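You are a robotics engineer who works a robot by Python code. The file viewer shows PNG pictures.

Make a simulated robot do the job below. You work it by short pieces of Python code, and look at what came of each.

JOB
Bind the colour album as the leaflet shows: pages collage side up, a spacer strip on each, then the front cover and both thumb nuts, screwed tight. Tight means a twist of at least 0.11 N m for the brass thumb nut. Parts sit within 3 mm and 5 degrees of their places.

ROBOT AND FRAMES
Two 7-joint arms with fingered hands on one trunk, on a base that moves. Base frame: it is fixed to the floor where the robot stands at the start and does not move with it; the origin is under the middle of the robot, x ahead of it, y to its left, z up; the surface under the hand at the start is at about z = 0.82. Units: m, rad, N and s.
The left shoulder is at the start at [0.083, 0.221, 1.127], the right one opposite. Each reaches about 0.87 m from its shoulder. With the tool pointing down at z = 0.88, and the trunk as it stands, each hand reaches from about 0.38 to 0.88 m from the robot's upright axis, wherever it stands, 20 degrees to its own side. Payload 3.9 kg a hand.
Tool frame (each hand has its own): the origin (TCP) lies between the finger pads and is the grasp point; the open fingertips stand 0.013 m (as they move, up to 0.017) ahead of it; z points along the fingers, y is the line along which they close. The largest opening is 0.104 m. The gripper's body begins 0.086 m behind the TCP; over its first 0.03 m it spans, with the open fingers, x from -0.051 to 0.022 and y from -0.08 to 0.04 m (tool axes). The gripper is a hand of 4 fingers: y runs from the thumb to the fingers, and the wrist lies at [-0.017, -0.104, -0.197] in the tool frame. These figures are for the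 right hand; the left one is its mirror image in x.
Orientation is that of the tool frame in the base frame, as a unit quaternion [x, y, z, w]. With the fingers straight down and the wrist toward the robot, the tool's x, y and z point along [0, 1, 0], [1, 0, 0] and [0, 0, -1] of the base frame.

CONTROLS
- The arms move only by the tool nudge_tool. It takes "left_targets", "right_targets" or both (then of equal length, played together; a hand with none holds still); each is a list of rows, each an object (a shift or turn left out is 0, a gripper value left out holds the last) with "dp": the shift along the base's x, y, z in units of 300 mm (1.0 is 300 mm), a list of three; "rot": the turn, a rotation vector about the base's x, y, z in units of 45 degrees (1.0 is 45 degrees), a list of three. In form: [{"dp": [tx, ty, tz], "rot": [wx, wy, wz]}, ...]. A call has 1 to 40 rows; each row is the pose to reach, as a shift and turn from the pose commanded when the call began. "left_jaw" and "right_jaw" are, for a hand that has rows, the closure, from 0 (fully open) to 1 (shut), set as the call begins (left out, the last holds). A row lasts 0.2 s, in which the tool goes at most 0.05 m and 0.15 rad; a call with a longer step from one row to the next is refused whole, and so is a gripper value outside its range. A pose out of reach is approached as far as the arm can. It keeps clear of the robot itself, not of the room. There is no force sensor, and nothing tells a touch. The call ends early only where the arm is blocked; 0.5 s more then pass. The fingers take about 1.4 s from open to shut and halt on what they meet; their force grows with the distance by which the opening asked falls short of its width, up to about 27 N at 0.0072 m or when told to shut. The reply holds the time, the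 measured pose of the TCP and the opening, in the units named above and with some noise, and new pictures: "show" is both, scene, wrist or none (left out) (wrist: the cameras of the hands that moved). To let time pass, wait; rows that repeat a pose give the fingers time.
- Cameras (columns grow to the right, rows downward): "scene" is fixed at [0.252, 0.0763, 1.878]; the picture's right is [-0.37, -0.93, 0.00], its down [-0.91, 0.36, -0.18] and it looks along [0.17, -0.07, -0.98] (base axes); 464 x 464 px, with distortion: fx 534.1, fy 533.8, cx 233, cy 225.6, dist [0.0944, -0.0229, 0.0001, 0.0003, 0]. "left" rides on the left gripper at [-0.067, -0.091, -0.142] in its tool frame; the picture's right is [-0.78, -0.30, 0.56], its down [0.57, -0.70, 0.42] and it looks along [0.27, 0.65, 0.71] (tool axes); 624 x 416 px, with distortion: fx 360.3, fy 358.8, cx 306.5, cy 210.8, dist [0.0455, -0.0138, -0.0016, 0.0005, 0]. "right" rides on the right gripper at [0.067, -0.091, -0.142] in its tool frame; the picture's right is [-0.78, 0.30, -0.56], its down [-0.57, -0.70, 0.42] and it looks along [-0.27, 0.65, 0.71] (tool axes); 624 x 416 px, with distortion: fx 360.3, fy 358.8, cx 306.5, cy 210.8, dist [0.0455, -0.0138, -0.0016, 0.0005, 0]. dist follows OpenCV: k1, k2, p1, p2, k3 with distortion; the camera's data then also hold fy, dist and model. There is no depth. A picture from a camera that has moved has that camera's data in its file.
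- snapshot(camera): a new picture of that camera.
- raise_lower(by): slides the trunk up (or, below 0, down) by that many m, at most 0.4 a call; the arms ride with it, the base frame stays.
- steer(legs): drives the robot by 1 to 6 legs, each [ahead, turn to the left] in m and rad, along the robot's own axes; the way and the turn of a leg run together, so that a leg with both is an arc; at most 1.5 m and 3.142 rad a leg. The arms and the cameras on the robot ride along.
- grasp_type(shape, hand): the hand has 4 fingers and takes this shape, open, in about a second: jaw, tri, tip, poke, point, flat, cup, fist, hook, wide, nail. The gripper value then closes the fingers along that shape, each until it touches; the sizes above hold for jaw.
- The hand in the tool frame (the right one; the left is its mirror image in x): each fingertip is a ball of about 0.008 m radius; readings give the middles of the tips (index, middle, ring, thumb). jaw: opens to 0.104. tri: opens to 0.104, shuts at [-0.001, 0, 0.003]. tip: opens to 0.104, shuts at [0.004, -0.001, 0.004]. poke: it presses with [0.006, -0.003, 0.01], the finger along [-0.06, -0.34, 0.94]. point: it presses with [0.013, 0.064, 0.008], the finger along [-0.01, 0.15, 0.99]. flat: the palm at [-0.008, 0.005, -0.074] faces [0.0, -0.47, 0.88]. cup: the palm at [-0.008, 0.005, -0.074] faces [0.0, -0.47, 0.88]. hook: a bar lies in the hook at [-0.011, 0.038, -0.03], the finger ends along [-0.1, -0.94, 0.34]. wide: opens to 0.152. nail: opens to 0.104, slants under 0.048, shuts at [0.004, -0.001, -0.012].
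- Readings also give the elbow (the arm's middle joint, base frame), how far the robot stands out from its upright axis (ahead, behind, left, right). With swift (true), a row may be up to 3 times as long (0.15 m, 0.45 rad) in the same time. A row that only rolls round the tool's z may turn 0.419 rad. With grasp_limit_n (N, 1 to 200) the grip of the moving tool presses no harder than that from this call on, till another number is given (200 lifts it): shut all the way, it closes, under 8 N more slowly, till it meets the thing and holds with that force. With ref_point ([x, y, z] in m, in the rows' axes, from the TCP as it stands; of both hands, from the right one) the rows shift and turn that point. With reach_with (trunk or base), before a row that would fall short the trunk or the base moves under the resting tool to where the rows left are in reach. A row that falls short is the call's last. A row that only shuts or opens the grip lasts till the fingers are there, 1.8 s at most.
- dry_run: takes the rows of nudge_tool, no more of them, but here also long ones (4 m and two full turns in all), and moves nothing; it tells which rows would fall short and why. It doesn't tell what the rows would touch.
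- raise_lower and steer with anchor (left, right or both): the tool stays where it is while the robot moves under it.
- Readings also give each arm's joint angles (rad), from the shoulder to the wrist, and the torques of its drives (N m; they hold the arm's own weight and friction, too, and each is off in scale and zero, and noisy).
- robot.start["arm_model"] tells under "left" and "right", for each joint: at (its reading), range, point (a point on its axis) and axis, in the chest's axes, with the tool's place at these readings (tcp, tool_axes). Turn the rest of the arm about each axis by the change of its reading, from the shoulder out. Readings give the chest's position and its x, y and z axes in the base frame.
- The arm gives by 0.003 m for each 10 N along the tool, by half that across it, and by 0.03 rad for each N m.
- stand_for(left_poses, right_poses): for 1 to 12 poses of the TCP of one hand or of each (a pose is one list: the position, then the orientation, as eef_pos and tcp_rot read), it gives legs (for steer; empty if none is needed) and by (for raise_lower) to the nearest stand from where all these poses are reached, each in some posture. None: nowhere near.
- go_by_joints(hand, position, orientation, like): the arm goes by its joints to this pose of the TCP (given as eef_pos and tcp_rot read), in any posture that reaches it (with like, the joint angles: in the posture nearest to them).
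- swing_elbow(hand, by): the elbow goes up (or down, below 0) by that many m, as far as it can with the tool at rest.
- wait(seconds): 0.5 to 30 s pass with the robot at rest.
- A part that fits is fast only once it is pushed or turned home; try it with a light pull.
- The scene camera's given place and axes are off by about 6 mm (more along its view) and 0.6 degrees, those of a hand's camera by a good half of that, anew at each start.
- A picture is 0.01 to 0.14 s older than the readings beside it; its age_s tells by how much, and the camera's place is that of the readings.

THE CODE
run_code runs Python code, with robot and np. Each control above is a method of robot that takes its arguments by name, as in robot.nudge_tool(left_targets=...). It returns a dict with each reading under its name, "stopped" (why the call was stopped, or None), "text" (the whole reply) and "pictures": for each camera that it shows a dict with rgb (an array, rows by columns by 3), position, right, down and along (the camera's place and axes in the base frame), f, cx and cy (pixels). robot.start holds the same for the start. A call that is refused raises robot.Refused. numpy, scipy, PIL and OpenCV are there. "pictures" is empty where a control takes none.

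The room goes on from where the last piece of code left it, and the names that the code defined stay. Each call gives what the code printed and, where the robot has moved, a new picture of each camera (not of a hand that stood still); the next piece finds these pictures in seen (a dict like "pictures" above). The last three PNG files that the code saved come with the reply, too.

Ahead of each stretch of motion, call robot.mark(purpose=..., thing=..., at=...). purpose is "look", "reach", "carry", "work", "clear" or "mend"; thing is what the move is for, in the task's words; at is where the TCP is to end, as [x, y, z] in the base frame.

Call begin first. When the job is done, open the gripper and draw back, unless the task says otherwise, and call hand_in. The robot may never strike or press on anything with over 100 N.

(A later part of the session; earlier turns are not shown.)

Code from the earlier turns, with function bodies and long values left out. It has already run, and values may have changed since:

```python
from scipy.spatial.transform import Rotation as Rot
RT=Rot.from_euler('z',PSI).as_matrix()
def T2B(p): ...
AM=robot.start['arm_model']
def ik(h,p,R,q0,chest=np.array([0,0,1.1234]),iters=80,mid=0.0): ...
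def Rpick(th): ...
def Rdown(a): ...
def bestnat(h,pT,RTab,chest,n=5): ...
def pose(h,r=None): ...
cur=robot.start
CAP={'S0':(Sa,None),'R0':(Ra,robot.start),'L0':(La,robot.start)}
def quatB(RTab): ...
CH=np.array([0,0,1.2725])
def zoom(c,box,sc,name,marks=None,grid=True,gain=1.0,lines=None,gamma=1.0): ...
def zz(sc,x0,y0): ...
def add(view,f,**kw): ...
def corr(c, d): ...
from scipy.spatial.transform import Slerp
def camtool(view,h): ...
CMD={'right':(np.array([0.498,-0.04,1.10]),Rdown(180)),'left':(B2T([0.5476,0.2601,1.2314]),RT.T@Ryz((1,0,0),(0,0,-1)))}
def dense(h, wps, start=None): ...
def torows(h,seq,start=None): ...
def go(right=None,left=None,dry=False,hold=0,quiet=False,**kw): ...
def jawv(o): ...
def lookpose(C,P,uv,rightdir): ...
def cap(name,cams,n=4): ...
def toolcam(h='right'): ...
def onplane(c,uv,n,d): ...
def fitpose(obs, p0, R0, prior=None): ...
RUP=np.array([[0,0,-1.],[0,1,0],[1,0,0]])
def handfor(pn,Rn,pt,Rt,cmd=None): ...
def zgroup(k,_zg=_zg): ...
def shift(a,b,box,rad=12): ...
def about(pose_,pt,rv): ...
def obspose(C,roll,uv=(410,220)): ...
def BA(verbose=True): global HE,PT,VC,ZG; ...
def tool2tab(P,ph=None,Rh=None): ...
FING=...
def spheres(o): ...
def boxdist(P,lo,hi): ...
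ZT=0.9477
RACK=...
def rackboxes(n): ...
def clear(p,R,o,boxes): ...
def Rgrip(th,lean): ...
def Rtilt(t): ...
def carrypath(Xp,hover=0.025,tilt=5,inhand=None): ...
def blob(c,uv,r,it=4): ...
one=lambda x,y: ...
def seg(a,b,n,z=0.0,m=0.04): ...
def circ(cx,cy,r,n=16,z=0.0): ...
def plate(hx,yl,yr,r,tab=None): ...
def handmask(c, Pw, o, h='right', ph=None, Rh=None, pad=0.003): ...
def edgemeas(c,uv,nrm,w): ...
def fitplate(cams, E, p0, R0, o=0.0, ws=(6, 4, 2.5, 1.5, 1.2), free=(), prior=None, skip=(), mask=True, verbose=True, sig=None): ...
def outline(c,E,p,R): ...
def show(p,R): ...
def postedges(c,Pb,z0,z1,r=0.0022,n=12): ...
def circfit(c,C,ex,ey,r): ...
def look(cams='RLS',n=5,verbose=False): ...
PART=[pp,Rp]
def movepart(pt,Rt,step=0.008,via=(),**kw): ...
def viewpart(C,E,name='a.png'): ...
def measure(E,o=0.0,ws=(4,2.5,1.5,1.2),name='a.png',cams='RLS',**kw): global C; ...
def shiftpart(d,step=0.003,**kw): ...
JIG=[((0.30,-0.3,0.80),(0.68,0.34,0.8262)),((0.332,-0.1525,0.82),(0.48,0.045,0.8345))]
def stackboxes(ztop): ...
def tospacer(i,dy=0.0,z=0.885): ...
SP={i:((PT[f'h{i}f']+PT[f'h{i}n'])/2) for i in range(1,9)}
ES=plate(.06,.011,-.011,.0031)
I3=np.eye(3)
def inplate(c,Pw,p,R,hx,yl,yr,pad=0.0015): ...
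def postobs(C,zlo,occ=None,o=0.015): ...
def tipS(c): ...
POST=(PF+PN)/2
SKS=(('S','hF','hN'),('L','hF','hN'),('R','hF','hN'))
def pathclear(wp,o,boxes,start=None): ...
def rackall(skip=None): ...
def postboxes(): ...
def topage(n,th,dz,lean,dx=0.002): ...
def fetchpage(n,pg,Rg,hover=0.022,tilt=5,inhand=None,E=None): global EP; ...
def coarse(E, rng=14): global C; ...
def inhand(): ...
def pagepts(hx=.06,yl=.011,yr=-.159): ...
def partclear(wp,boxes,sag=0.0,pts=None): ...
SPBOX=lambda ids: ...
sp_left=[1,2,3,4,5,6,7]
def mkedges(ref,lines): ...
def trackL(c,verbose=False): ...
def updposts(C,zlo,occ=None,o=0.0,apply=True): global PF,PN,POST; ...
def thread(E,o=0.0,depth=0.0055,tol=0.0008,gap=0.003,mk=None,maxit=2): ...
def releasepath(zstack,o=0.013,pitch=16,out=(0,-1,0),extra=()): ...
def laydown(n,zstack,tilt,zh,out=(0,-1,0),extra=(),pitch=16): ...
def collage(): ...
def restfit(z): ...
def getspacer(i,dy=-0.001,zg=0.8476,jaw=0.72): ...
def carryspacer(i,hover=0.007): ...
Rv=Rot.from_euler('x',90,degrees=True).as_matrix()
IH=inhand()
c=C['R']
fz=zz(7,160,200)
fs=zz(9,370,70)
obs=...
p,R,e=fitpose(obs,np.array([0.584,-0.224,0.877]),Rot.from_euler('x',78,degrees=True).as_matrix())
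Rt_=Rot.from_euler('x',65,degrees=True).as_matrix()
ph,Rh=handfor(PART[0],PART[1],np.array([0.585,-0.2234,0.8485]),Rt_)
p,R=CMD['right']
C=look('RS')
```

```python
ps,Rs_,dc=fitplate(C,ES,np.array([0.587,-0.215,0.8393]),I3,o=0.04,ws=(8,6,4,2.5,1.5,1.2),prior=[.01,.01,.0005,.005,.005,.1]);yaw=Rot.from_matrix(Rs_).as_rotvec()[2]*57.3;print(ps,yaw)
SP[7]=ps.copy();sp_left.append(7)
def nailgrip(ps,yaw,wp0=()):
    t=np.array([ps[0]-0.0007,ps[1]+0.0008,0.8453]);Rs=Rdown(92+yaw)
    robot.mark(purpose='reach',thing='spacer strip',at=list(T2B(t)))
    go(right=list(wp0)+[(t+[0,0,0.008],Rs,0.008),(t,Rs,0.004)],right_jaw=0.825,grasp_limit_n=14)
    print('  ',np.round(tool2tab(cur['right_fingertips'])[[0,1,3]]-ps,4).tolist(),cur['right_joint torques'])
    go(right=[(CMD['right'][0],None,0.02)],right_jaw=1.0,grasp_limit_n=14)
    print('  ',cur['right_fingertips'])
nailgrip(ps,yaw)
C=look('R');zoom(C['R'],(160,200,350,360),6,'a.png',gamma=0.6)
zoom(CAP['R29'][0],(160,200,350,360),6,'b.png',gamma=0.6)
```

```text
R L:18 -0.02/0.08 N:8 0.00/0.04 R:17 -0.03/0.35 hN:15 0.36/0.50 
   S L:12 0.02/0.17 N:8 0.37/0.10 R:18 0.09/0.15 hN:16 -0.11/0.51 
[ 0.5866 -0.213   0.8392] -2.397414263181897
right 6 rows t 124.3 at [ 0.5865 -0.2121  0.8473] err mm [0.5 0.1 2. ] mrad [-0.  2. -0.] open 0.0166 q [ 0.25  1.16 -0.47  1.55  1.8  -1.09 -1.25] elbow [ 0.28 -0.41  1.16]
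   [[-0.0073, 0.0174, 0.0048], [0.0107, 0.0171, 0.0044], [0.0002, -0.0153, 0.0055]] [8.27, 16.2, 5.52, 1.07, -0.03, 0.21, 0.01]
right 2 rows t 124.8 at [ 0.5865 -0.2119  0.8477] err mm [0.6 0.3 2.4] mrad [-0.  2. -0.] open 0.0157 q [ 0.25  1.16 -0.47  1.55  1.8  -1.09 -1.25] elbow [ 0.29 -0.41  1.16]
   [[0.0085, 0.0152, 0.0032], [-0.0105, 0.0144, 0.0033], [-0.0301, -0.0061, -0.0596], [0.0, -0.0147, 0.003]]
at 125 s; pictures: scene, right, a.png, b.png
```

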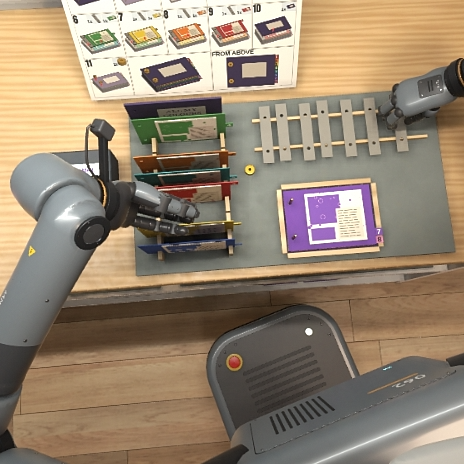

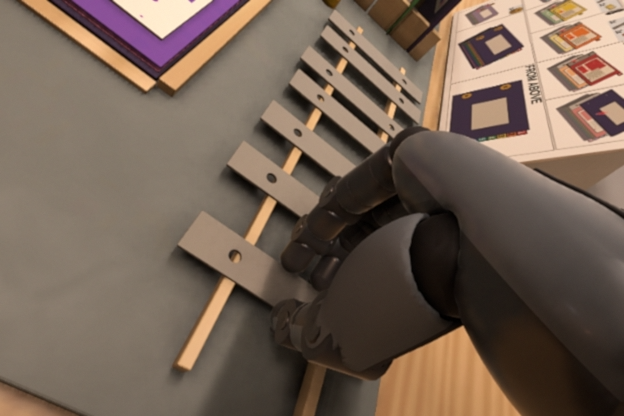

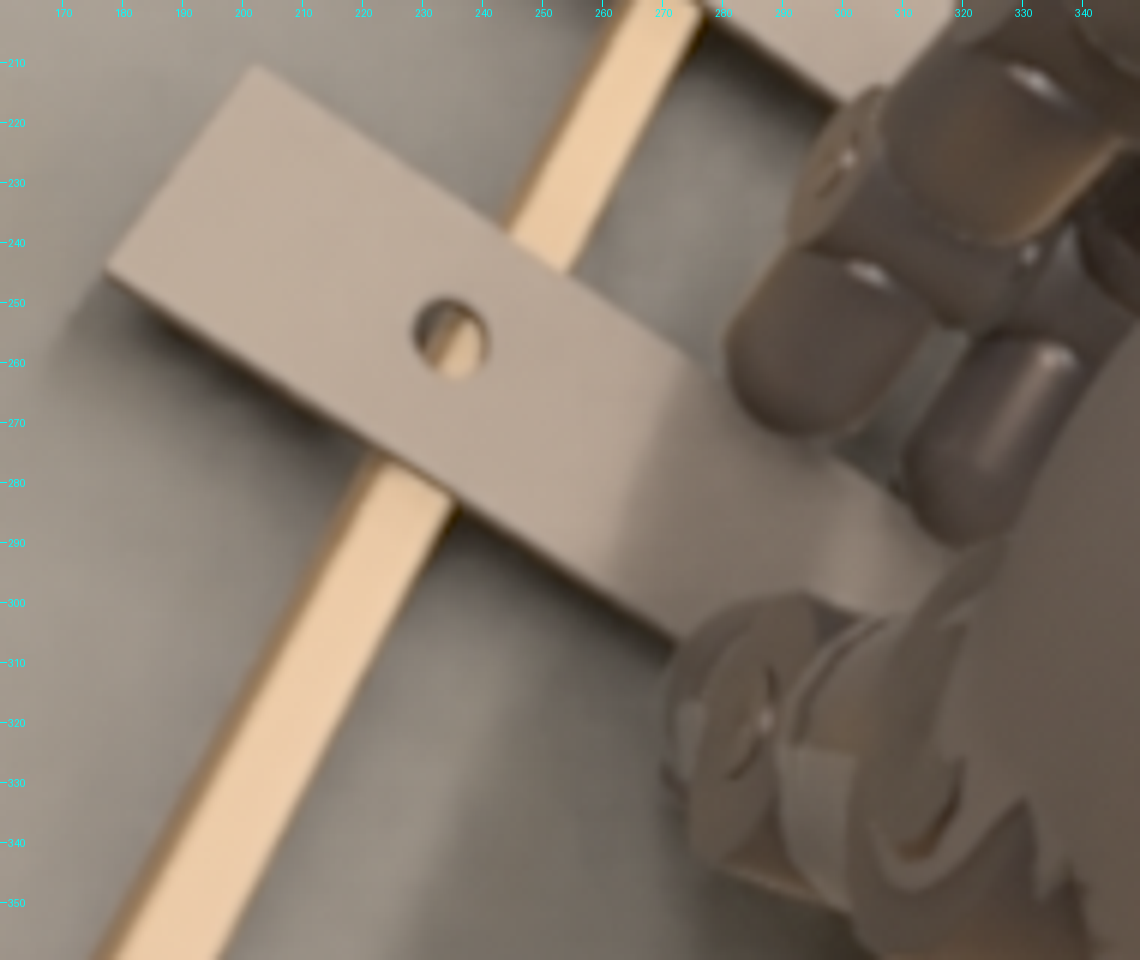

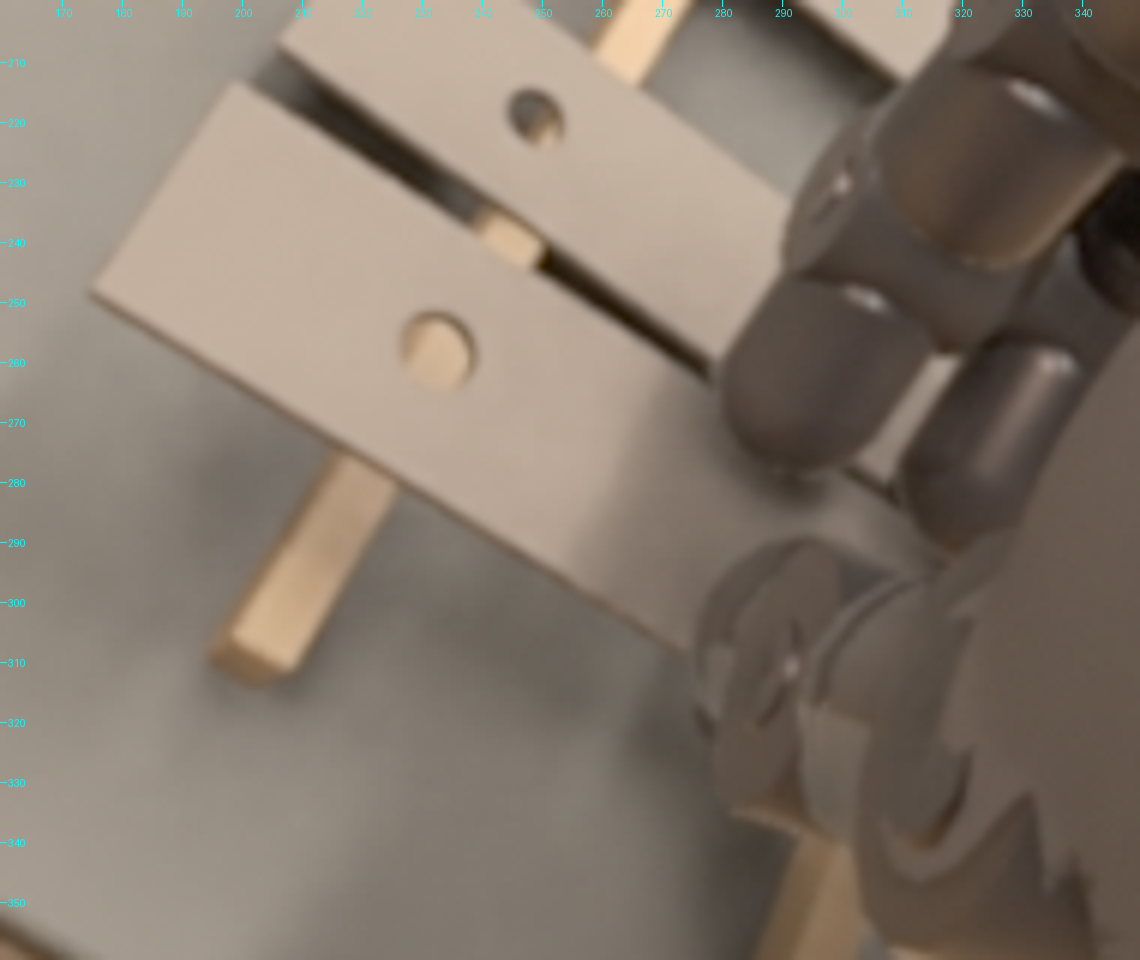

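```python
p,R=CMD['right']
go(right=[(p+[0,0,0.0022],R,0.0008)],right_jaw=1.0,grasp_limit_n=14)
print(cur['right_fingertips'],cur['right_joint torques'])
robot.mark(purpose='carry',thing='spacer strip',at=list(T2B((0.405,0.02,0.853))))
go(right=[(p+[0,0,0.010],R,0.003)])
print(cur['right_fingertips'],cur['right_joint torques'])
C=look('RS');ph,Rh=pose('right')
pp,Rp,dc=fitplate(C,ES,ps+[0,0,0.005],Rs_,o=0.015,ws=(8,6,4,2.5,1.5,1.2),prior=[.005]*3+[.1]*3);print(pp-ps,Rot.from_matrix(Rp).as_rotvec()*57.3,Rh.T@(pp-ph))
zoom(C['R'],(160,200,350,360),6,'a.png',gamma=0.6)
```

```text
right 4 rows t 126.1 at [ 0.5863 -0.2119  0.8489] err mm [0.4 0.3 1.4] mrad [-0.  2. -0.] open 0.0136 q [ 0.25  1.17 -0.47  1.55  1.81 -1.09 -1.25] elbow [ 0.28 -0.42  1.16]
[[0.0078, 0.0116, 0.0026], [-0.0114, 0.014, 0.0033], [-0.0301, -0.0061, -0.0596], [0.0, -0.0111, 0.0023]] [8.28, 17.01, 5.66, 0.38, -0.39, 0.18, -0.09]
right 4 rows t 127.4 at [ 0.5864 -0.2119  0.8555] err mm [0.5 0.3 0.2] mrad [-1.  4. -0.] open 0.0103 q [ 0.25  1.18 -0.46  1.57  1.81 -1.1  -1.24] elbow [ 0.28 -0.42  1.16]
[[0.0072, 0.0111, 0.0024], [-0.0109, 0.0142, 0.0034], [-0.0302, -0.0052, -0.0633], [0.0002, -0.0097, 0.0017]] [9.01, 17.43, 6.68, 1.07, 0.04, 0.29, 0.02]
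   R L:11 0.02/0.09 N:8 -0.04/0.06 R:13 0.03/0.18 hN:16 0.30/0.18 
   S L:10 0.06/0.21 N:8 0.17/0.13 R:13 0.08/0.38 hN:16 -0.02/0.10 
[0.0005 0.0018 0.006 ] [-1.388   0.667   0.6948] [-0.0008  0.0007  0.0104]
at 127 s; pictures: scene, right, a.png
```

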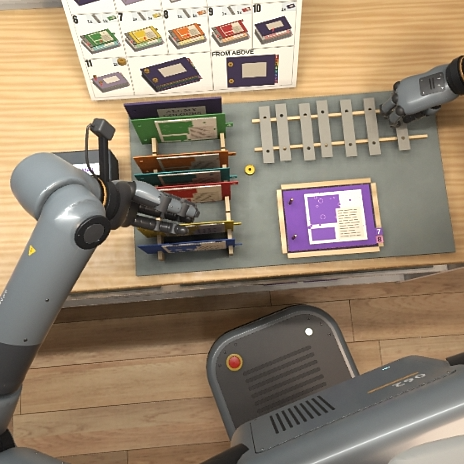

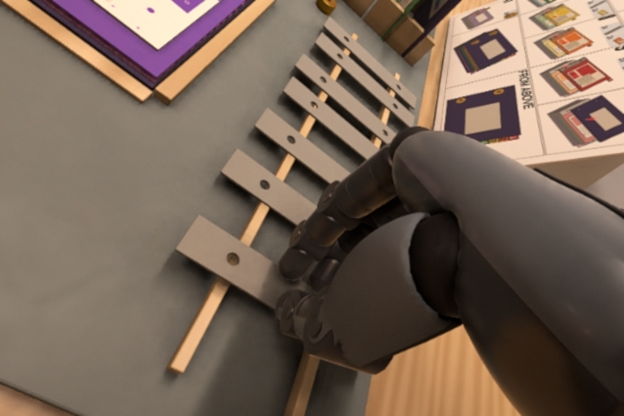

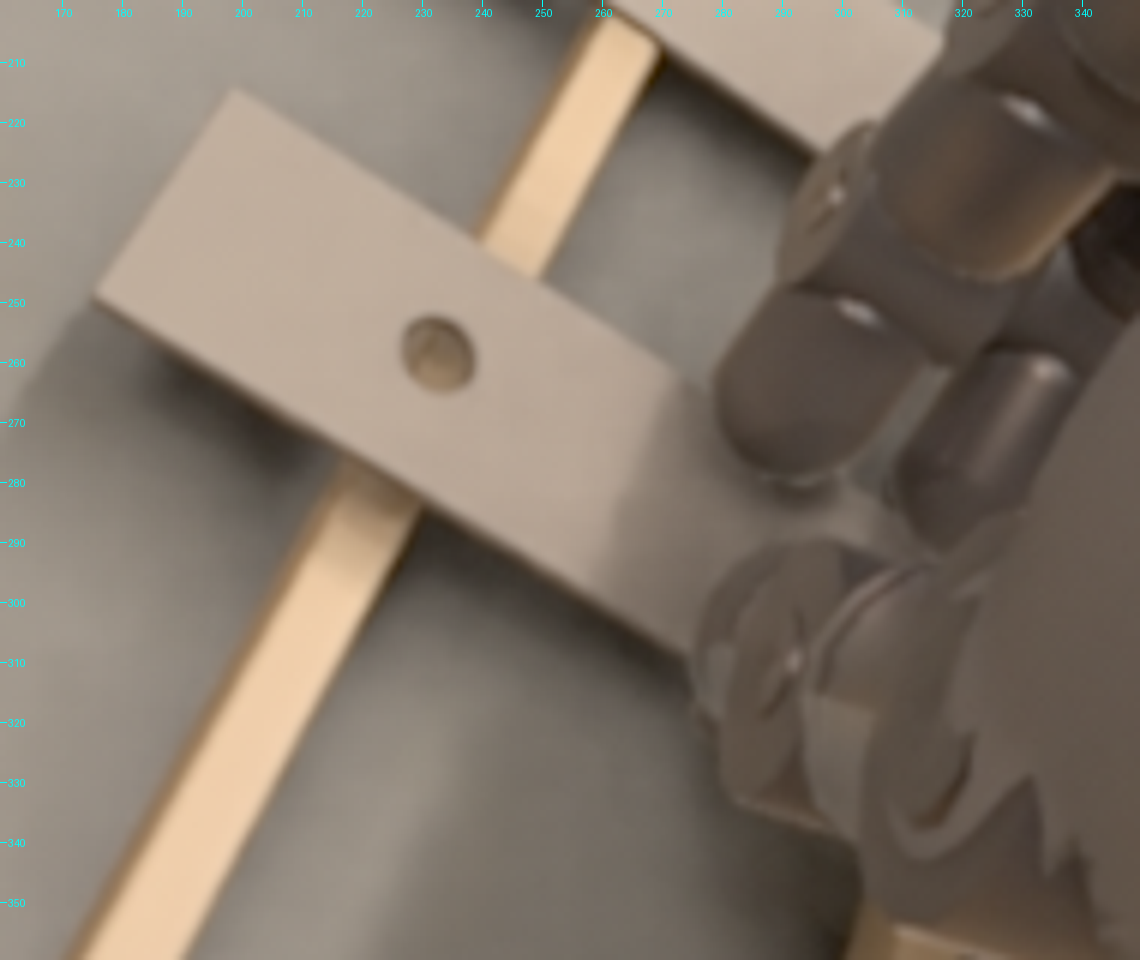

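```python
p,R=CMD['right'];IHS=(np.array([-0.001,0.0,0.0098]),R.T@Rot.from_euler('z',0.7,degrees=True).as_matrix())
def carryspacer(i,hover=0.007,first=()):
    p,R=CMD['right'];pn,Rn=p+R@IHS[0],R@IHS[1];ph,Rh=handfor(pn,Rn,POST+[0,0,hover],I3)
    wp=list(first)+[(np.r_[p[:2],0.866],R,0.008,1.5),(np.r_[p[:2]+[-0.015,0],0.905],R,0.025),(ph+[0.012,0,0.017],Rh,0.04),(ph,Rh,0.012)]
    robot.mark(purpose='carry',thing='spacer strip',at=list(T2B((0.405,0.02,0.853))))
    go(right=wp);sp_left.remove(i);PART[0],PART[1]=POST+[0,0,hover],I3
    print('  ',cur['right_fingertips'])
    measure(ES,o=0.015,ws=(6,4,2.5,1.5,1.2),prior=[.005]*3+[.08]*3)
    print('  in hand',inhand()[0])
    zoom(C['L'],(350,150,480,280),5,'b.png',gamma=0.8,lines=outline(C['L'],ES,*PART))
carryspacer(7)
updposts(C,0.839,(PART[0],PART[1],.06,.011,-.011),0.015,apply=False)
```

```text
right 14 rows t 130.6 at [0.4046 0.0223 0.8887] err mm [ 0.6  1.4 -0.2] mrad [-4.  1.  4.] open 0.0103 q [ 0.22  1.06 -0.79  2.32  0.99 -0.92 -0.23] elbow [ 0.27 -0.4   1.12]
   [[0.0072, 0.0111, 0.0024], [-0.0109, 0.0142, 0.0034], [-0.0302, -0.0052, -0.0633], [0.0002, -0.0097, 0.0017]]
  trackL edges 207 of 224 med 0.05 post px change [0.11 0.15]
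   R L:11 0.06/0.21 N:8 0.03/0.66 R:12 -0.01/0.15 hN:16 0.28/0.94 [ 0.1 -0.2  0.   0.3  0.1  0.1]
   L L:17 -0.04/0.36 F:8 0.07/0.07 N:8 -0.15/0.10 R:8 0.02/0.19 hF:11 -0.03/0.42 hN:4 -1.19/0.22 
   S L:10 0.06/0.09 N:8 0.10/0.15 R:12 0.10/0.13 hN:16 -0.17/0.27 
pose [0.4062 0.0205 0.8785] deg [-2.65  1.26  0.23] far-post mm [ 1.08 -0.23  5.47] near-post mm [ 1.22 -0.52  7.22]
  in hand [-0.0016 -0.0018  0.0102]
  posts [('L', 'F', [1.0, -0.06], -0.2, 8), ('L', 'N', [0.95, -0.31], -0.1, 9)] -> shift [-0.06 -0.03 -0.05]
at 131 s; pictures: scene, right, a.png, b.png
```

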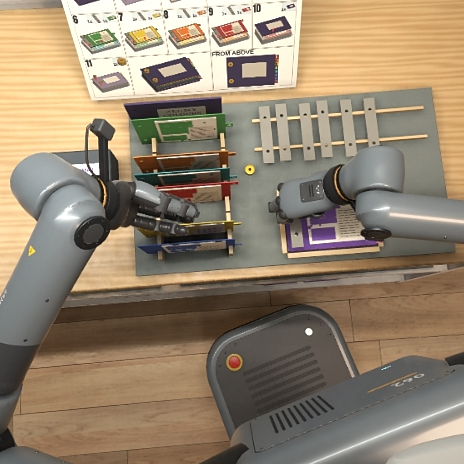

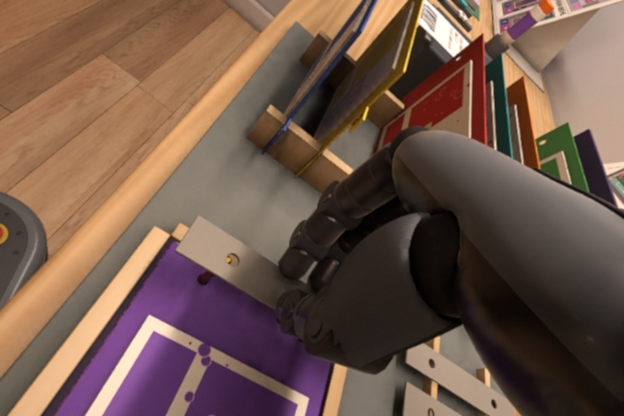

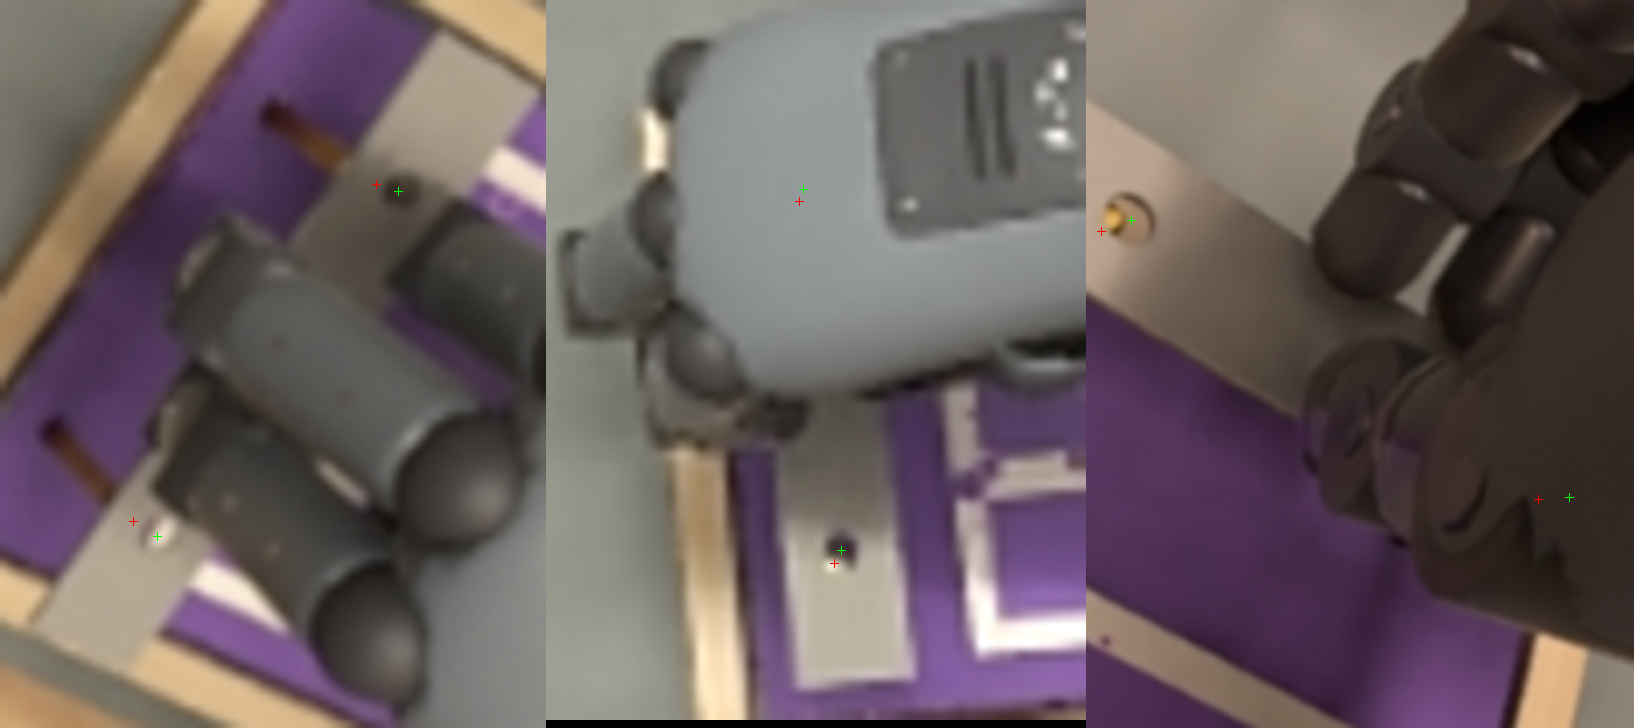

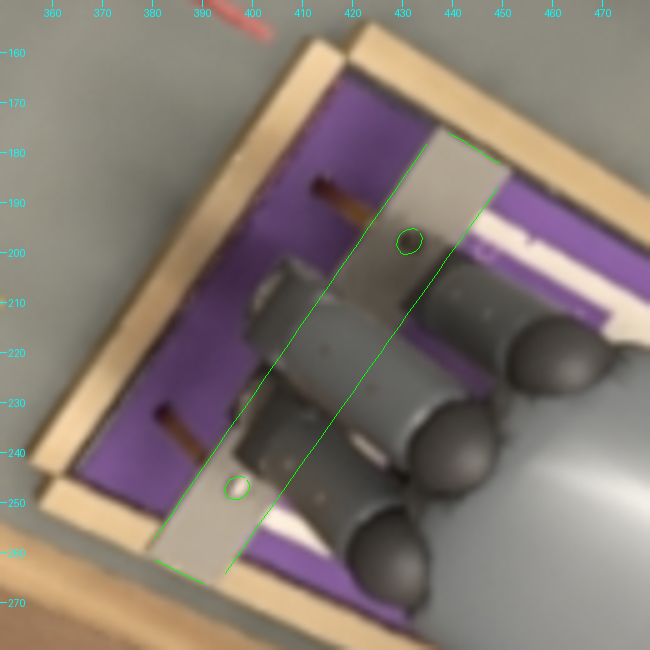

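```python
import inspect
robot.mark(purpose='carry',thing='spacer strip',at=list(T2B((0.405,0.02,0.855))))
MKS={'prior':[.005]*3+[.08]*3}
d=POST-PART[0];d[2]=0;print(d,PART[0])
p,R=CMD['right'];dz=POST[2]-0.0065-PART[0][2]
go(right=[(p+d+[0,0,-0.003],R,0.003),(p+d+[0,0,dz],R,0.003)]);PART[0]=PART[0]+d+[0,0,dz]
print(cur['right_fingertips'],cur['right_joint torques'])
measure(ES,o=.015,skip=SKS,ws=(6,4,2.5,1.5,1.2),**MKS)
print(inhand()[0])
zoom(C['L'],(350,150,480,280),5,'b.png',gamma=0.8,lines=outline(C['L'],ES,*PART))
```

```text
[-0.0012  0.0004  0.    ] [0.4062 0.0205 0.8785]
right 6 rows t 132.0 at [0.4047 0.0215 0.8762] err mm [1.8 0.3 0.1] mrad [-2. -0.  4.] open 0.0104 q [ 0.2   1.05 -0.81  2.3   0.96 -0.9  -0.24] elbow [ 0.27 -0.4   1.12]
[[0.0072, 0.0111, 0.0024], [-0.0109, 0.0142, 0.0034], [-0.0302, -0.0052, -0.0633], [0.0002, -0.0097, 0.0017]] [6.65, 8.28, 4.48, 2.89, -0.81, 0.56, 0.03]
  trackL edges 208 of 224 med 0.05 post px change [-0.11  0.14]
   R L:12 -0.12/0.23 N:7 -0.07/0.43 R:13 0.01/0.22 [ 0.3  0.2  0.1 -0.2  0.4 -0.1]
   L L:17 -0.03/0.33 N:8 0.01/0.04 R:8 -0.13/0.26 
   S L:11 0.02/0.13 N:8 0.92/0.15 R:13 0.04/0.17 
pose [0.4022 0.0211 0.867 ] deg [-2.54  0.87  0.05] far-post mm [-2.9   0.24 -5.72] near-post mm [-2.78  0.16 -4.46]
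[ 0.0025 -0.0005  0.0092]
at 132 s; pictures: scene, right, a.png, b.png
```

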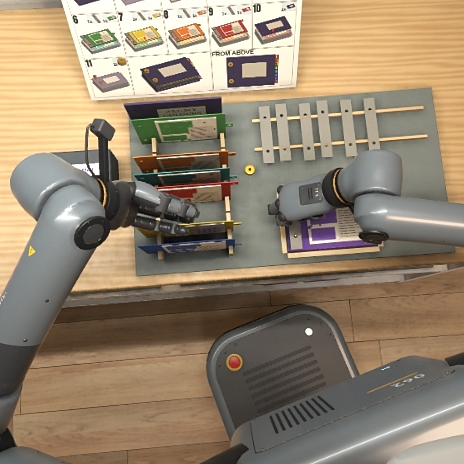

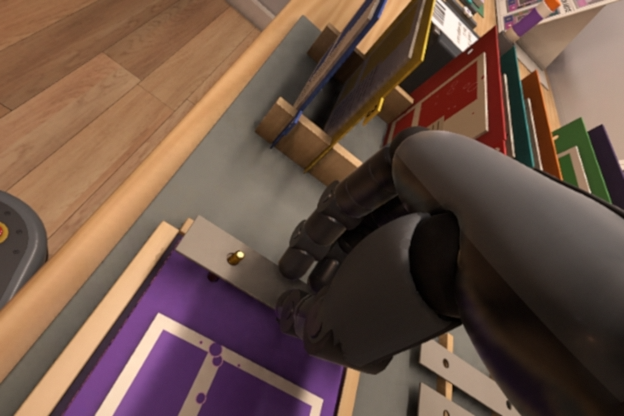

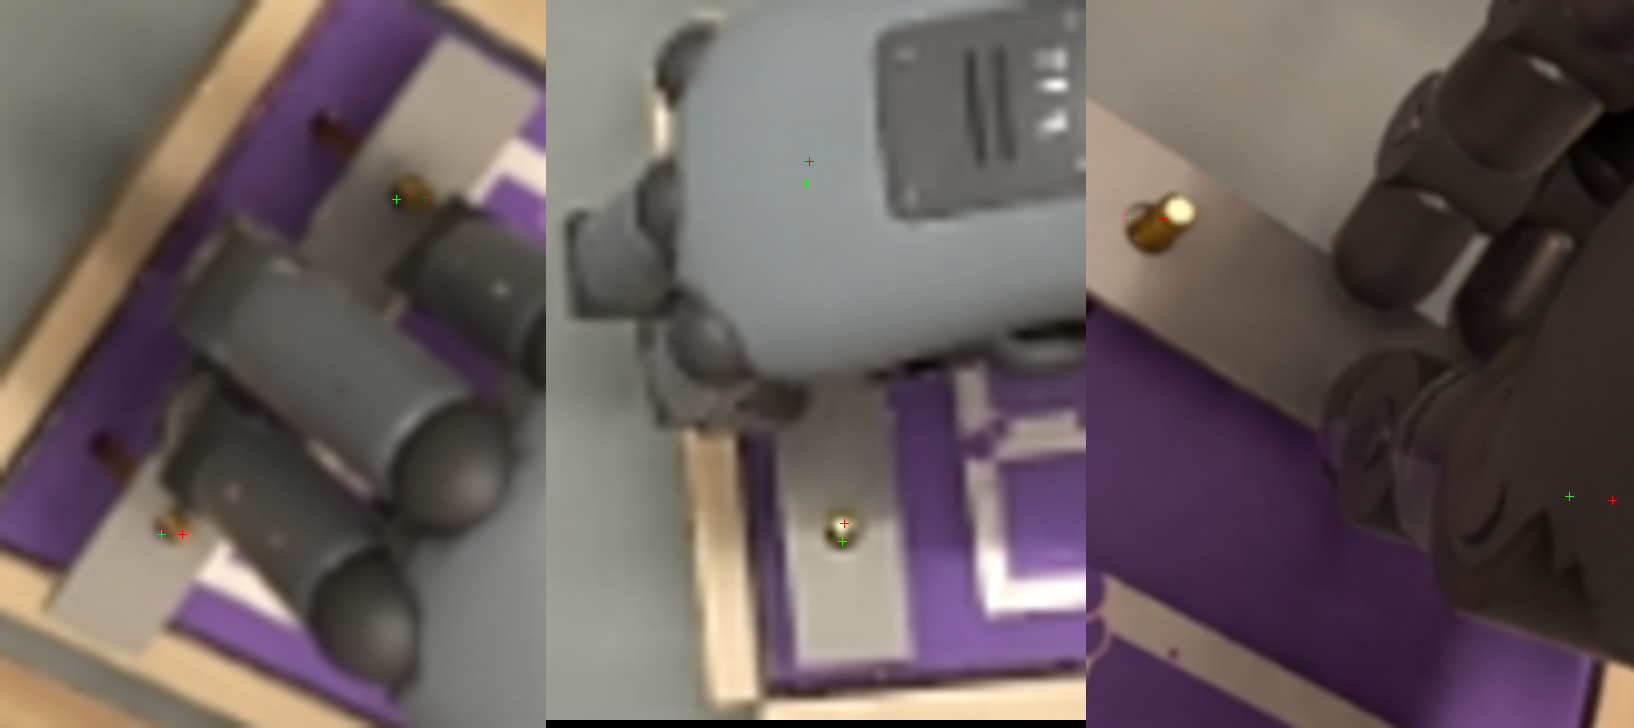

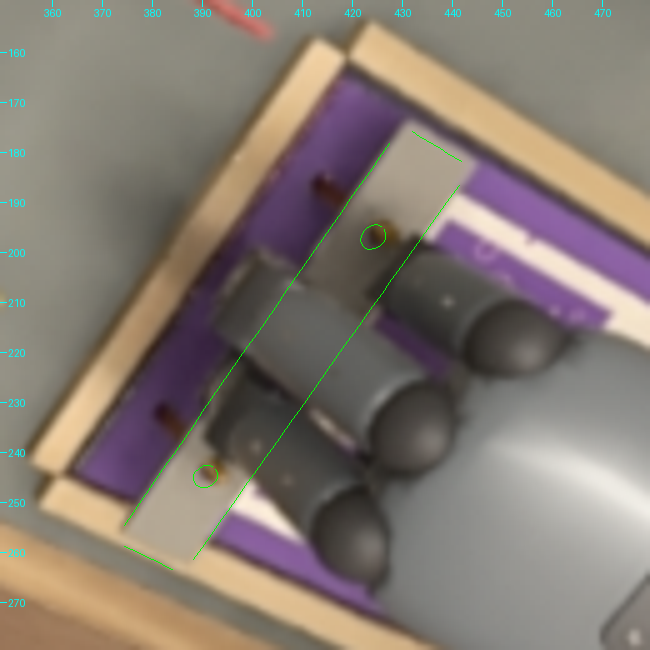

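```python
CH=np.array(cur['chest_position']) if 'chest_position' in cur else CH
print([k for k in cur if k not in('pictures','text')])
print(FING)
def gripscan(n,ths=(15,20,25,30),dzs=(0.014,0.018,0.022,0.03,0.046),leans=(0,4,8,12),o=0.008):
    out=[]
    for th in ths:
        for dz in dzs:
            for ln in leans:
                Rg=Rgrip(th,ln);pg=np.array([RACK[n][0]+0.002,0.1432,ZT-dz])
                c=min(clear(pg-Rg[:,2]*s,Rg,o,rackall(n)+JIG+postboxes()+stackboxes(0.85)) for s in (0,0.008,0.016,0.026))
                tips=pg+np.array([[0.007,0.008,0.004],[-0.011,0.008,0.004],[0,-0.009,0.003]])@Rg.T
                out.append((th,dz,ln,round(c[0]*1e3,1),str(c[1]),np.round((tips[:,1]-0.136)*1e3,1).tolist(),np.round((ZT-tips[:,2])*1e3,1).tolist()))
    return out
for r_ in gripscan('blue',ths=(15,20,25),dzs=(0.014,0.02,0.028),leans=(4,8,12)): print(r_)
print(rackboxes('blue'),rackboxes('yellow'))
```

```text
['stopped', 't', 'left_eef_pos', 'left_tcp_rot', 'left_opening', 'left_shape', 'left_fingertips', 'left_joint angles', 'left_joint torques', 'left_elbow', 'right_eef_pos', 'right_tcp_rot', 'right_opening', 'right_shape', 'right_fingertips', 'right_joint angles', 'right_joint torques', 'right_elbow', "right joints allow a turn about the tool's z of", 'trunk travel left (down, up)', 'robot x, y, heading', 'stands out', 'chest position', 'chest axes']
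{'i': [(0.008, 0.0148, 0.004, 0.008), (0.009, 0.0222, -0.009, 0.0085), (0.011, 0.0303, -0.033, 0.009), (0.012, 0.029, -0.083, 0.011)], 'm': [(-0.0105, 0.0132, 0.0033, 0.008), (-0.0105, 0.026, -0.008, 0.0085), (-0.011, 0.039, -0.032, 0.009), (-0.011, 0.031, -0.082, 0.011)], 'r': [(-0.03, -0.006, -0.056, 0.008), (-0.031, -0.002, -0.038, 0.0085), (-0.033, 0.021, -0.039, 0.009), (-0.035, 0.027, -0.085, 0.011)], 't': [(0, -0.0165, 0.003, 0.008), (0.001, -0.0265, -0.0155, 0.009), (0.003, -0.038, -0.049, 0.0105), (0.005, -0.028, -0.095, 0.015)]}
(15, 0.014, 4, np.float64(-0.2), 'm', [12.3, 7.7, 10.7], [8.1, 25.5, 14.9])
(15, 0.014, 8, np.float64(1.3), 'm', [11.8, 7.1, 11.3], [8.0, 25.4, 15.1])
(15, 0.014, 12, np.float64(2.9), 'm', [11.2, 6.5, 11.8], [7.8, 25.2, 15.2])
(15, 0.02, 4, np.float64(-4.2), 'm', [12.3, 7.7, 10.7], [14.1, 31.5, 20.9])
(15, 0.02, 8, np.float64(-2.9), 'm', [11.8, 7.1, 11.3], [14.0, 31.4, 21.1])
(15, 0.02, 12, np.float64(-1.5), 'm', [11.2, 6.5, 11.8], [13.8, 31.2, 21.2])
(15, 0.028, 4, np.float64(-7.1), 'm', [12.3, 7.7, 10.7], [22.1, 39.5, 28.9])
(15, 0.028, 8, np.float64(-4.6), 'm', [11.8, 7.1, 11.3], [22.0, 39.4, 29.1])
(15, 0.028, 12, np.float64(-3.1), 'm', [11.2, 6.5, 11.8], [21.8, 39.2, 29.2])
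(20, 0.014, 4, np.float64(0.1), 'm', [12.8, 6.7, 10.6], [8.6, 25.5, 15.2])
(20, 0.014, 8, np.float64(1.7), 'm', [12.3, 6.1, 11.2], [8.4, 25.3, 15.4])
(20, 0.014, 12, np.float64(3.3), 'm', [11.7, 5.6, 11.7], [8.2, 25.1, 15.6])
(20, 0.02, 4, np.float64(-2.7), 'm', [12.8, 6.7, 10.6], [14.6, 31.5, 21.2])
(20, 0.02, 8, np.float64(-1.4), 'm', [12.3, 6.1, 11.2], [14.4, 31.3, 21.4])
(20, 0.02, 12, np.float64(-0.0), 'm', [11.7, 5.6, 11.7], [14.2, 31.1, 21.6])
(20, 0.028, 4, np.float64(-6.8), 'm', [12.8, 6.7, 10.6], [22.6, 39.5, 29.2])
(20, 0.028, 8, np.float64(-4.6), 'm', [12.3, 6.1, 11.2], [22.4, 39.3, 29.4])
(20, 0.028, 12, np.float64(-3.0), 'm', [11.7, 5.6, 11.7], [22.2, 39.1, 29.6])
(25, 0.014, 4, np.float64(0.5), 'm', [13.3, 5.7, 10.5], [9.1, 25.4, 15.5])
(25, 0.014, 8, np.float64(2.0), 'm', [12.7, 5.1, 11.0], [8.9, 25.2, 15.8])
(25, 0.014, 12, np.float64(3.6), 'm', [12.2, 4.6, 11.6], [8.6, 24.9, 16.0])
(25, 0.02, 4, np.float64(-1.4), 'm', [13.3, 5.7, 10.5], [15.1, 31.4, 21.5])
(25, 0.02, 8, np.float64(-0.1), 'm', [12.7, 5.1, 11.0], [14.9, 31.2, 21.8])
(25, 0.02, 12, np.float64(1.1), 'm', [12.2, 4.6, 11.6], [14.6, 30.9, 22.0])
(25, 0.028, 4, np.float64(-6.6), 'm', [13.3, 5.7, 10.5], [23.1, 39.4, 29.5])
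(25, 0.028, 8, np.float64(-4.6), 'm', [12.7, 5.1, 11.0], [22.9, 39.2, 29.8])
(25, 0.028, 12, np.float64(-2.9), 'm', [12.2, 4.6, 11.6], [22.6, 38.9, 30.0])
[((0.3602, 0.136, 0.826), (0.3622, 0.306, 0.9477)), ((0.3577, 0.152, 0.836), (0.3602, 0.266, 0.9377)), ((0.3602, 0.1205, 0.8601), (0.3627, 0.136, 0.8747))] [((0.3922, 0.136, 0.826), (0.3942, 0.306, 0.9477)), ((0.3897, 0.152, 0.836), (0.3922, 0.266, 0.9377)), ((0.3922, 0.1205, 0.9039), (0.3947, 0.136, 0.9185))]
at 132 s; pictures: none, as the robot has not moved
```

```python
def carrypath(Xp,hover=0.025,tilt=5,inhand=None,start=None,org=None):
    p,R=start or CMD['right']
    pn,Rn=(np.array([Xp,0.2925,ZT-0.06]) if org is None else np.array(org)),RUP
    pf,Rf=handfor(pn,Rn,POST+[0,0,hover],Rtilt(tilt),cmd=(p,R))
    sl=Slerp([0,1],Rot.from_matrix([R,Rf]))
    up=p+[0,0,0.058];zb=up[2]+0.008
    m1=np.array([p[0]*.45+pf[0]*.55,pf[1]*.7-0.055*.3,0.900+(p[2]-0.828)*0.78]);m2=np.array([pf[0],pf[1],max(pf[2]+0.028,0.905+(p[2]-0.828)*0.28)])
    return [(p+[0,0,0.03],R,0.012,1.5),(up,R,0.016),((p[0],-0.055,zb),R,0.04),(m1,sl(0.45).as_matrix(),0.035),(m2,sl(0.85).as_matrix(),0.035),(pf,Rf,0.025)]
def partclear2(wp,start,pn,Rn,boxes,sag=0.0,pts=None):
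    pts=pagepts() if pts is None else pts
    ph,Rh=start;q=(pn+pts@Rn.T-ph)@Rh;out=[]
    for p,R in dense('right',wp,start):
        W=p+q@R.T;W[:,2]-=sag*np.linalg.norm(q,axis=1);out.append(min(boxdist(W,lo,hi).min() for lo,hi in boxes))
    return np.round(np.array(out)*1e3,0)
print(RUP)
for n,(th,dz,ln) in {'blue':(20,0.016,8),'teal':(20,0.03,6),'green':(20,0.022,8)}.items():
    Rg=Rgrip(th,ln);pg=np.array([RACK[n][0]+0.002,0.1432,ZT-dz]);wp=carrypath(RACK[n][0]+0.0005,start=(pg,Rg))
    print(n,[np.round(w[0],3).tolist() for w in wp])
    print(partclear2(wp,(pg,Rg),np.array([RACK[n][0],0.2925,ZT-.06]),RUP,postboxes(),sag=0.05))
    print([round(b[0][0],2) if b else None for b in [bestnat('right',w[0] if isinstance(w[0],np.ndarray) else np.array(w[0]),w[1],np.array(cur['chest position'])) for w in [(pg,Rg)]+wp]])
```

```text
[[ 0.  0. -1.]
 [ 0.  1.  0.]
 [ 1.  0.  0.]]
blue [[0.362, 0.143, 0.962], [0.362, 0.143, 0.99], [0.362, -0.055, 0.998], [0.41, -0.106, 0.981], [0.449, -0.128, 0.937], [0.449, -0.128, 0.909]]
[110. 110. 110. 110. 104.  74.  36.  13.  15.  15.  15.  17.  20.  23.  26.  28.  27.  26.  24.  23.  20.  16.  15.]
[np.float64(0.48), np.float64(0.43), np.float64(0.33), None, np.float64(0.0), np.float64(0.33), np.float64(0.49)]
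teal [[0.49, 0.143, 0.948], [0.49, 0.143, 0.976], [0.49, -0.055, 0.984], [0.46, -0.106, 0.97], [0.435, -0.128, 0.937], [0.435, -0.128, 0.909]]
[120. 120. 120. 120. 114.  88.  59.  49.  49.  47.  34.  18.  11.  18.  32.  28.  19.  18.  21.  25.  22.  17.  15.]
[np.float64(0.58), np.float64(0.54), np.float64(0.47), np.float64(0.17), np.float64(0.11), np.float64(0.31), np.float64(0.47)]
green [[0.586, 0.143, 0.956], [0.586, 0.143, 0.984], [0.586, -0.055, 0.992], [0.508, -0.106, 0.976], [0.443, -0.128, 0.937], [0.443, -0.128, 0.909]]
[181. 181. 181. 181. 177. 161. 148. 144. 144. 140. 119.  92.  65.  40.  19.  16.  29.  23.  18.  23.  21.  17.  15.]
[np.float64(0.59), np.float64(0.62), np.float64(0.66), np.float64(0.41), np.float64(0.21), np.float64(0.31), np.float64(0.47)]
at 132 s; pictures: none, as the robot has not moved
```

```python
def carrypath(Xp,hover=0.025,tilt=5,inhand=None,start=None,org=None,early=0.0,ex=0.0):
    p,R=start or CMD['right']
    pn,Rn=(np.array([Xp,0.2925,ZT-0.06]) if org is None else np.array(org)),RUP
    pf,Rf=handfor(pn,Rn,POST+[0,0,hover],Rtilt(tilt),cmd=(p,R))
    sl=Slerp([0,1],Rot.from_matrix([R,Rf]));S=lambda s:sl(s).as_matrix()
    up=p+[0,0,0.058];zb=up[2]+0.008
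    m1=np.array([p[0]*.45+pf[0]*.55,pf[1]*.7-0.055*.3,0.900+(p[2]-0.828)*0.78]);m2=np.array([pf[0],pf[1],max(pf[2]+0.028,0.905+(p[2]-0.828)*0.28)])
    if early: return [(p+[0,0,0.03],R,0.012,1.5),(up,R,0.016),((p[0]+ex,-0.04,up[2]-0.008),S(early),0.04),(m2,S(0.85),0.035),(pf,Rf,0.025)]
    return [(p+[0,0,0.03],R,0.012,1.5),(up,R,0.016),((p[0],-0.055,zb),R,0.04),(m1,S(0.45),0.035),(m2,S(0.85),0.035),(pf,Rf,0.025)]
def track(wp,start,q0):
    q=np.array(q0);out=[];ch=np.array(cur['chest position'])
    for p,R in dense('right',wp,start):
        q,e,mg=ik('right',T2B(p),RT@R,q,ch,mid=0.3,iters=40);out.append((round(e*1e3),round(mg,2)))
    return out,q
n='blue';Rg=Rgrip(20,8);pg=np.array([RACK[n][0]+0.002,0.1432,ZT-0.016])
q0=bestnat('right',pg,Rg,np.array(cur['chest position']))[0][1];print(q0)
for early,ex in((0.3,0.012),(0.45,0.02),(0.55,0.028)):
    wp=carrypath(RACK[n][0]+0.0005,start=(pg,Rg),early=early,ex=ex)
    print(early,partclear2(wp,(pg,Rg),np.array([RACK[n][0],0.2925,ZT-.06]),RUP,postboxes(),sag=0.05))
    print('  ',partclear2(wp,(pg,Rg),np.array([RACK[n][0],0.2925,ZT-.06]),RUP,rackboxes('yellow'),sag=0.0))
    print('  ',[(a,float(b)) for a,b in track(wp,(pg,Rg),q0)[0]])
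```

```text
[-0.6674  0.1473 -0.6794  1.981  -1.1399 -0.0523  2.2277]
0.3 [110. 110. 110. 110. 103.  73.  39.  30.  36.  39.  37.  33.  30.  27.  24.  23.  20.  16.  15.]
   [28. 28. 28. 28. 28. 30. 31. 31. 29. 30. 35. 39. 48. 60. 74. 85. 89. 89. 89.]
   [(0, 0.47), (0, 0.45), (0, 0.41), (0, 0.36), (0, 0.3), (0, 0.19), (0, 0.09), (0, 0.01), (0, 0.0), (0, 0.0), (0, 0.0), (0, 0.0), (0, 0.01), (0, 0.09), (0, 0.19), (0, 0.3), (0, 0.39), (0, 0.46), (0, 0.49)]
0.45 [110. 110. 110. 110. 105.  79.  50.  37.  45.  51.  49.  42.  35.  29.  24.  20.  16.  15.]
   [28. 28. 28. 28. 28. 30. 31. 29. 27. 25. 31. 38. 51. 68. 84. 89. 89. 89.]
   [(0, 0.47), (0, 0.45), (0, 0.41), (0, 0.36), (0, 0.3), (0, 0.19), (0, 0.08), (0, 0.0), (0, 0.0), (2, 0.0), (0, 0.0), (0, 0.0), (0, 0.07), (0, 0.05), (2, 0.0), (17, 0.0), (32, 0.0), (37, 0.0)]
0.55 [110. 110. 110. 110. 106.  85.  60.  44.  44.  52.  58.  55.  45.  33.  25.  20.  16.  15.]
   [28. 28. 28. 28. 28. 29. 30. 28. 26. 24. 21. 29. 42. 62. 83. 89. 89. 89.]
   [(0, 0.47), (0, 0.45), (0, 0.41), (0, 0.36), (0, 0.3), (0, 0.2), (0, 0.1), (0, 0.01), (0, 0.0), (6, 0.0), (8, 0.0), (0, 0.0), (0, 0.05), (0, 0.12), (0, 0.0), (25, 0.0), (47, 0.0), (56, 0.0)]
at 132 s; pictures: none, as the robot has not moved
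```

```python
print(np.array(AM['right']['range']).round(2).tolist())
def drywp(wp,maxlen=3.9):
    seq=dense('right',wp);n=len(seq);k=list(range(n)) if n<=40 else [int(round(i)) for i in np.linspace(0,n-1,40)]
    r=robot.dry_run(right_targets=torows('right',[seq[i] for i in k]));return n,r['text']
wp0,pg,Rg=topage('blue',20,0.016,8)
for early,ex in((0,0),(0.3,0.012),(0.45,0.02)):
    wp=wp0+[(pg,Rg,0.008)]+carrypath(RACK['blue'][0]+0.0005,start=(pg,Rg),early=early,ex=ex)
    print(early,drywp(wp))
    o_,q=track(wp,None,cur['right_joint angles']);print([(a,float(b)) for a,b in o_],q)
```

```text
[[-1.15, 2.97], [-0.4, 2.57], [-2.57, 2.57], [0.03, 2.51], [-2.86, 2.86], [-2.01, 2.01], [-3.0, 3.0]]
0 (44, 'every row is in reach\nright fingertips at the last pose, as now bent (base frame): [[0.399, -0.253, 0.897], [0.38, -0.254, 0.895], [0.365, -0.316, 0.928], [0.392, -0.25, 0.918]]')
[(0, 0.2), (0, 0.17), (0, 0.15), (0, 0.14), (0, 0.13), (0, 0.12), (0, 0.11), (0, 0.1), (0, 0.09), (0, 0.09), (0, 0.1), (0, 0.11), (0, 0.14), (0, 0.17), (0, 0.21), (0, 0.26), (0, 0.31), (0, 0.36), (0, 0.4), (0, 0.42), (0, 0.43), (0, 0.44), (0, 0.42), (0, 0.39), (0, 0.35), (0, 0.3), (0, 0.23), (0, 0.17), (0, 0.13), (0, 0.1), (0, 0.09), (0, 0.06), (0, 0.02), (0, 0.0), (0, 0.0), (0, 0.0), (0, 0.0), (0, 0.04), (0, 0.12), (0, 0.21), (0, 0.3), (0, 0.39), (0, 0.46), (0, 0.49)] [-0.1985  1.2171 -0.1773  2.0221  1.7986 -1.2198  1.7737]
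0.3 (40, "right hand would fall short: row 35 (row 35: the arm can't take that pose from this posture; short by 0.007 m and 0.052 rad; another posture of the arm reaches the last pose; with reach_with the robot looks for a place from which the rows are in reach)\nright fingertips at the last pose, as now bent (base frame): [[0.399, -0.253, 0.897], [0.38, -0.254, 0.895], [0.365, -0.316, 0.928], [0.392, -0.25, 0.918]]")
[(0, 0.2), (0, 0.17), (0, 0.15), (0, 0.14), (0, 0.13), (0, 0.12), (0, 0.11), (0, 0.1), (0, 0.09), (0, 0.09), (0, 0.1), (0, 0.12), (0, 0.14), (0, 0.17), (0, 0.21), (0, 0.26), (0, 0.31), (0, 0.36), (0, 0.4), (0, 0.42), (0, 0.43), (0, 0.44), (0, 0.42), (0, 0.39), (0, 0.35), (0, 0.29), (0, 0.19), (0, 0.09), (0, 0.01), (0, 0.0), (0, 0.0), (0, 0.0), (0, 0.0), (0, 0.01), (0, 0.09), (0, 0.19), (0, 0.3), (0, 0.39), (0, 0.46), (0, 0.49)] [-0.163   1.3034 -0.2481  2.0215  1.8679 -1.146   1.7535]
0.45 (39, 'every row is in reach\nright fingertips at the last pose, as now bent (base frame): [[0.399, -0.253, 0.897], [0.38, -0.254, 0.895], [0.365, -0.316, 0.928], [0.392, -0.25, 0.918]]')
[(0, 0.2), (0, 0.17), (0, 0.15), (0, 0.14), (0, 0.13), (0, 0.12), (0, 0.11), (0, 0.1), (0, 0.09), (0, 0.09), (0, 0.1), (0, 0.11), (0, 0.14), (0, 0.17), (0, 0.21), (0, 0.26), (0, 0.31), (0, 0.36), (0, 0.4), (0, 0.42), (0, 0.43), (0, 0.44), (0, 0.43), (0, 0.39), (0, 0.35), (0, 0.29), (0, 0.19), (0, 0.08), (0, 0.0), (0, 0.0), (2, 0.0), (0, 0.0), (0, 0.0), (0, 0.07), (0, 0.05), (2, 0.0), (17, 0.0), (32, 0.0), (37, 0.0)] [-1.1519  2.3197  0.49    1.9748  2.8623 -0.6324  1.2182]
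at 132 s; pictures: scene
```

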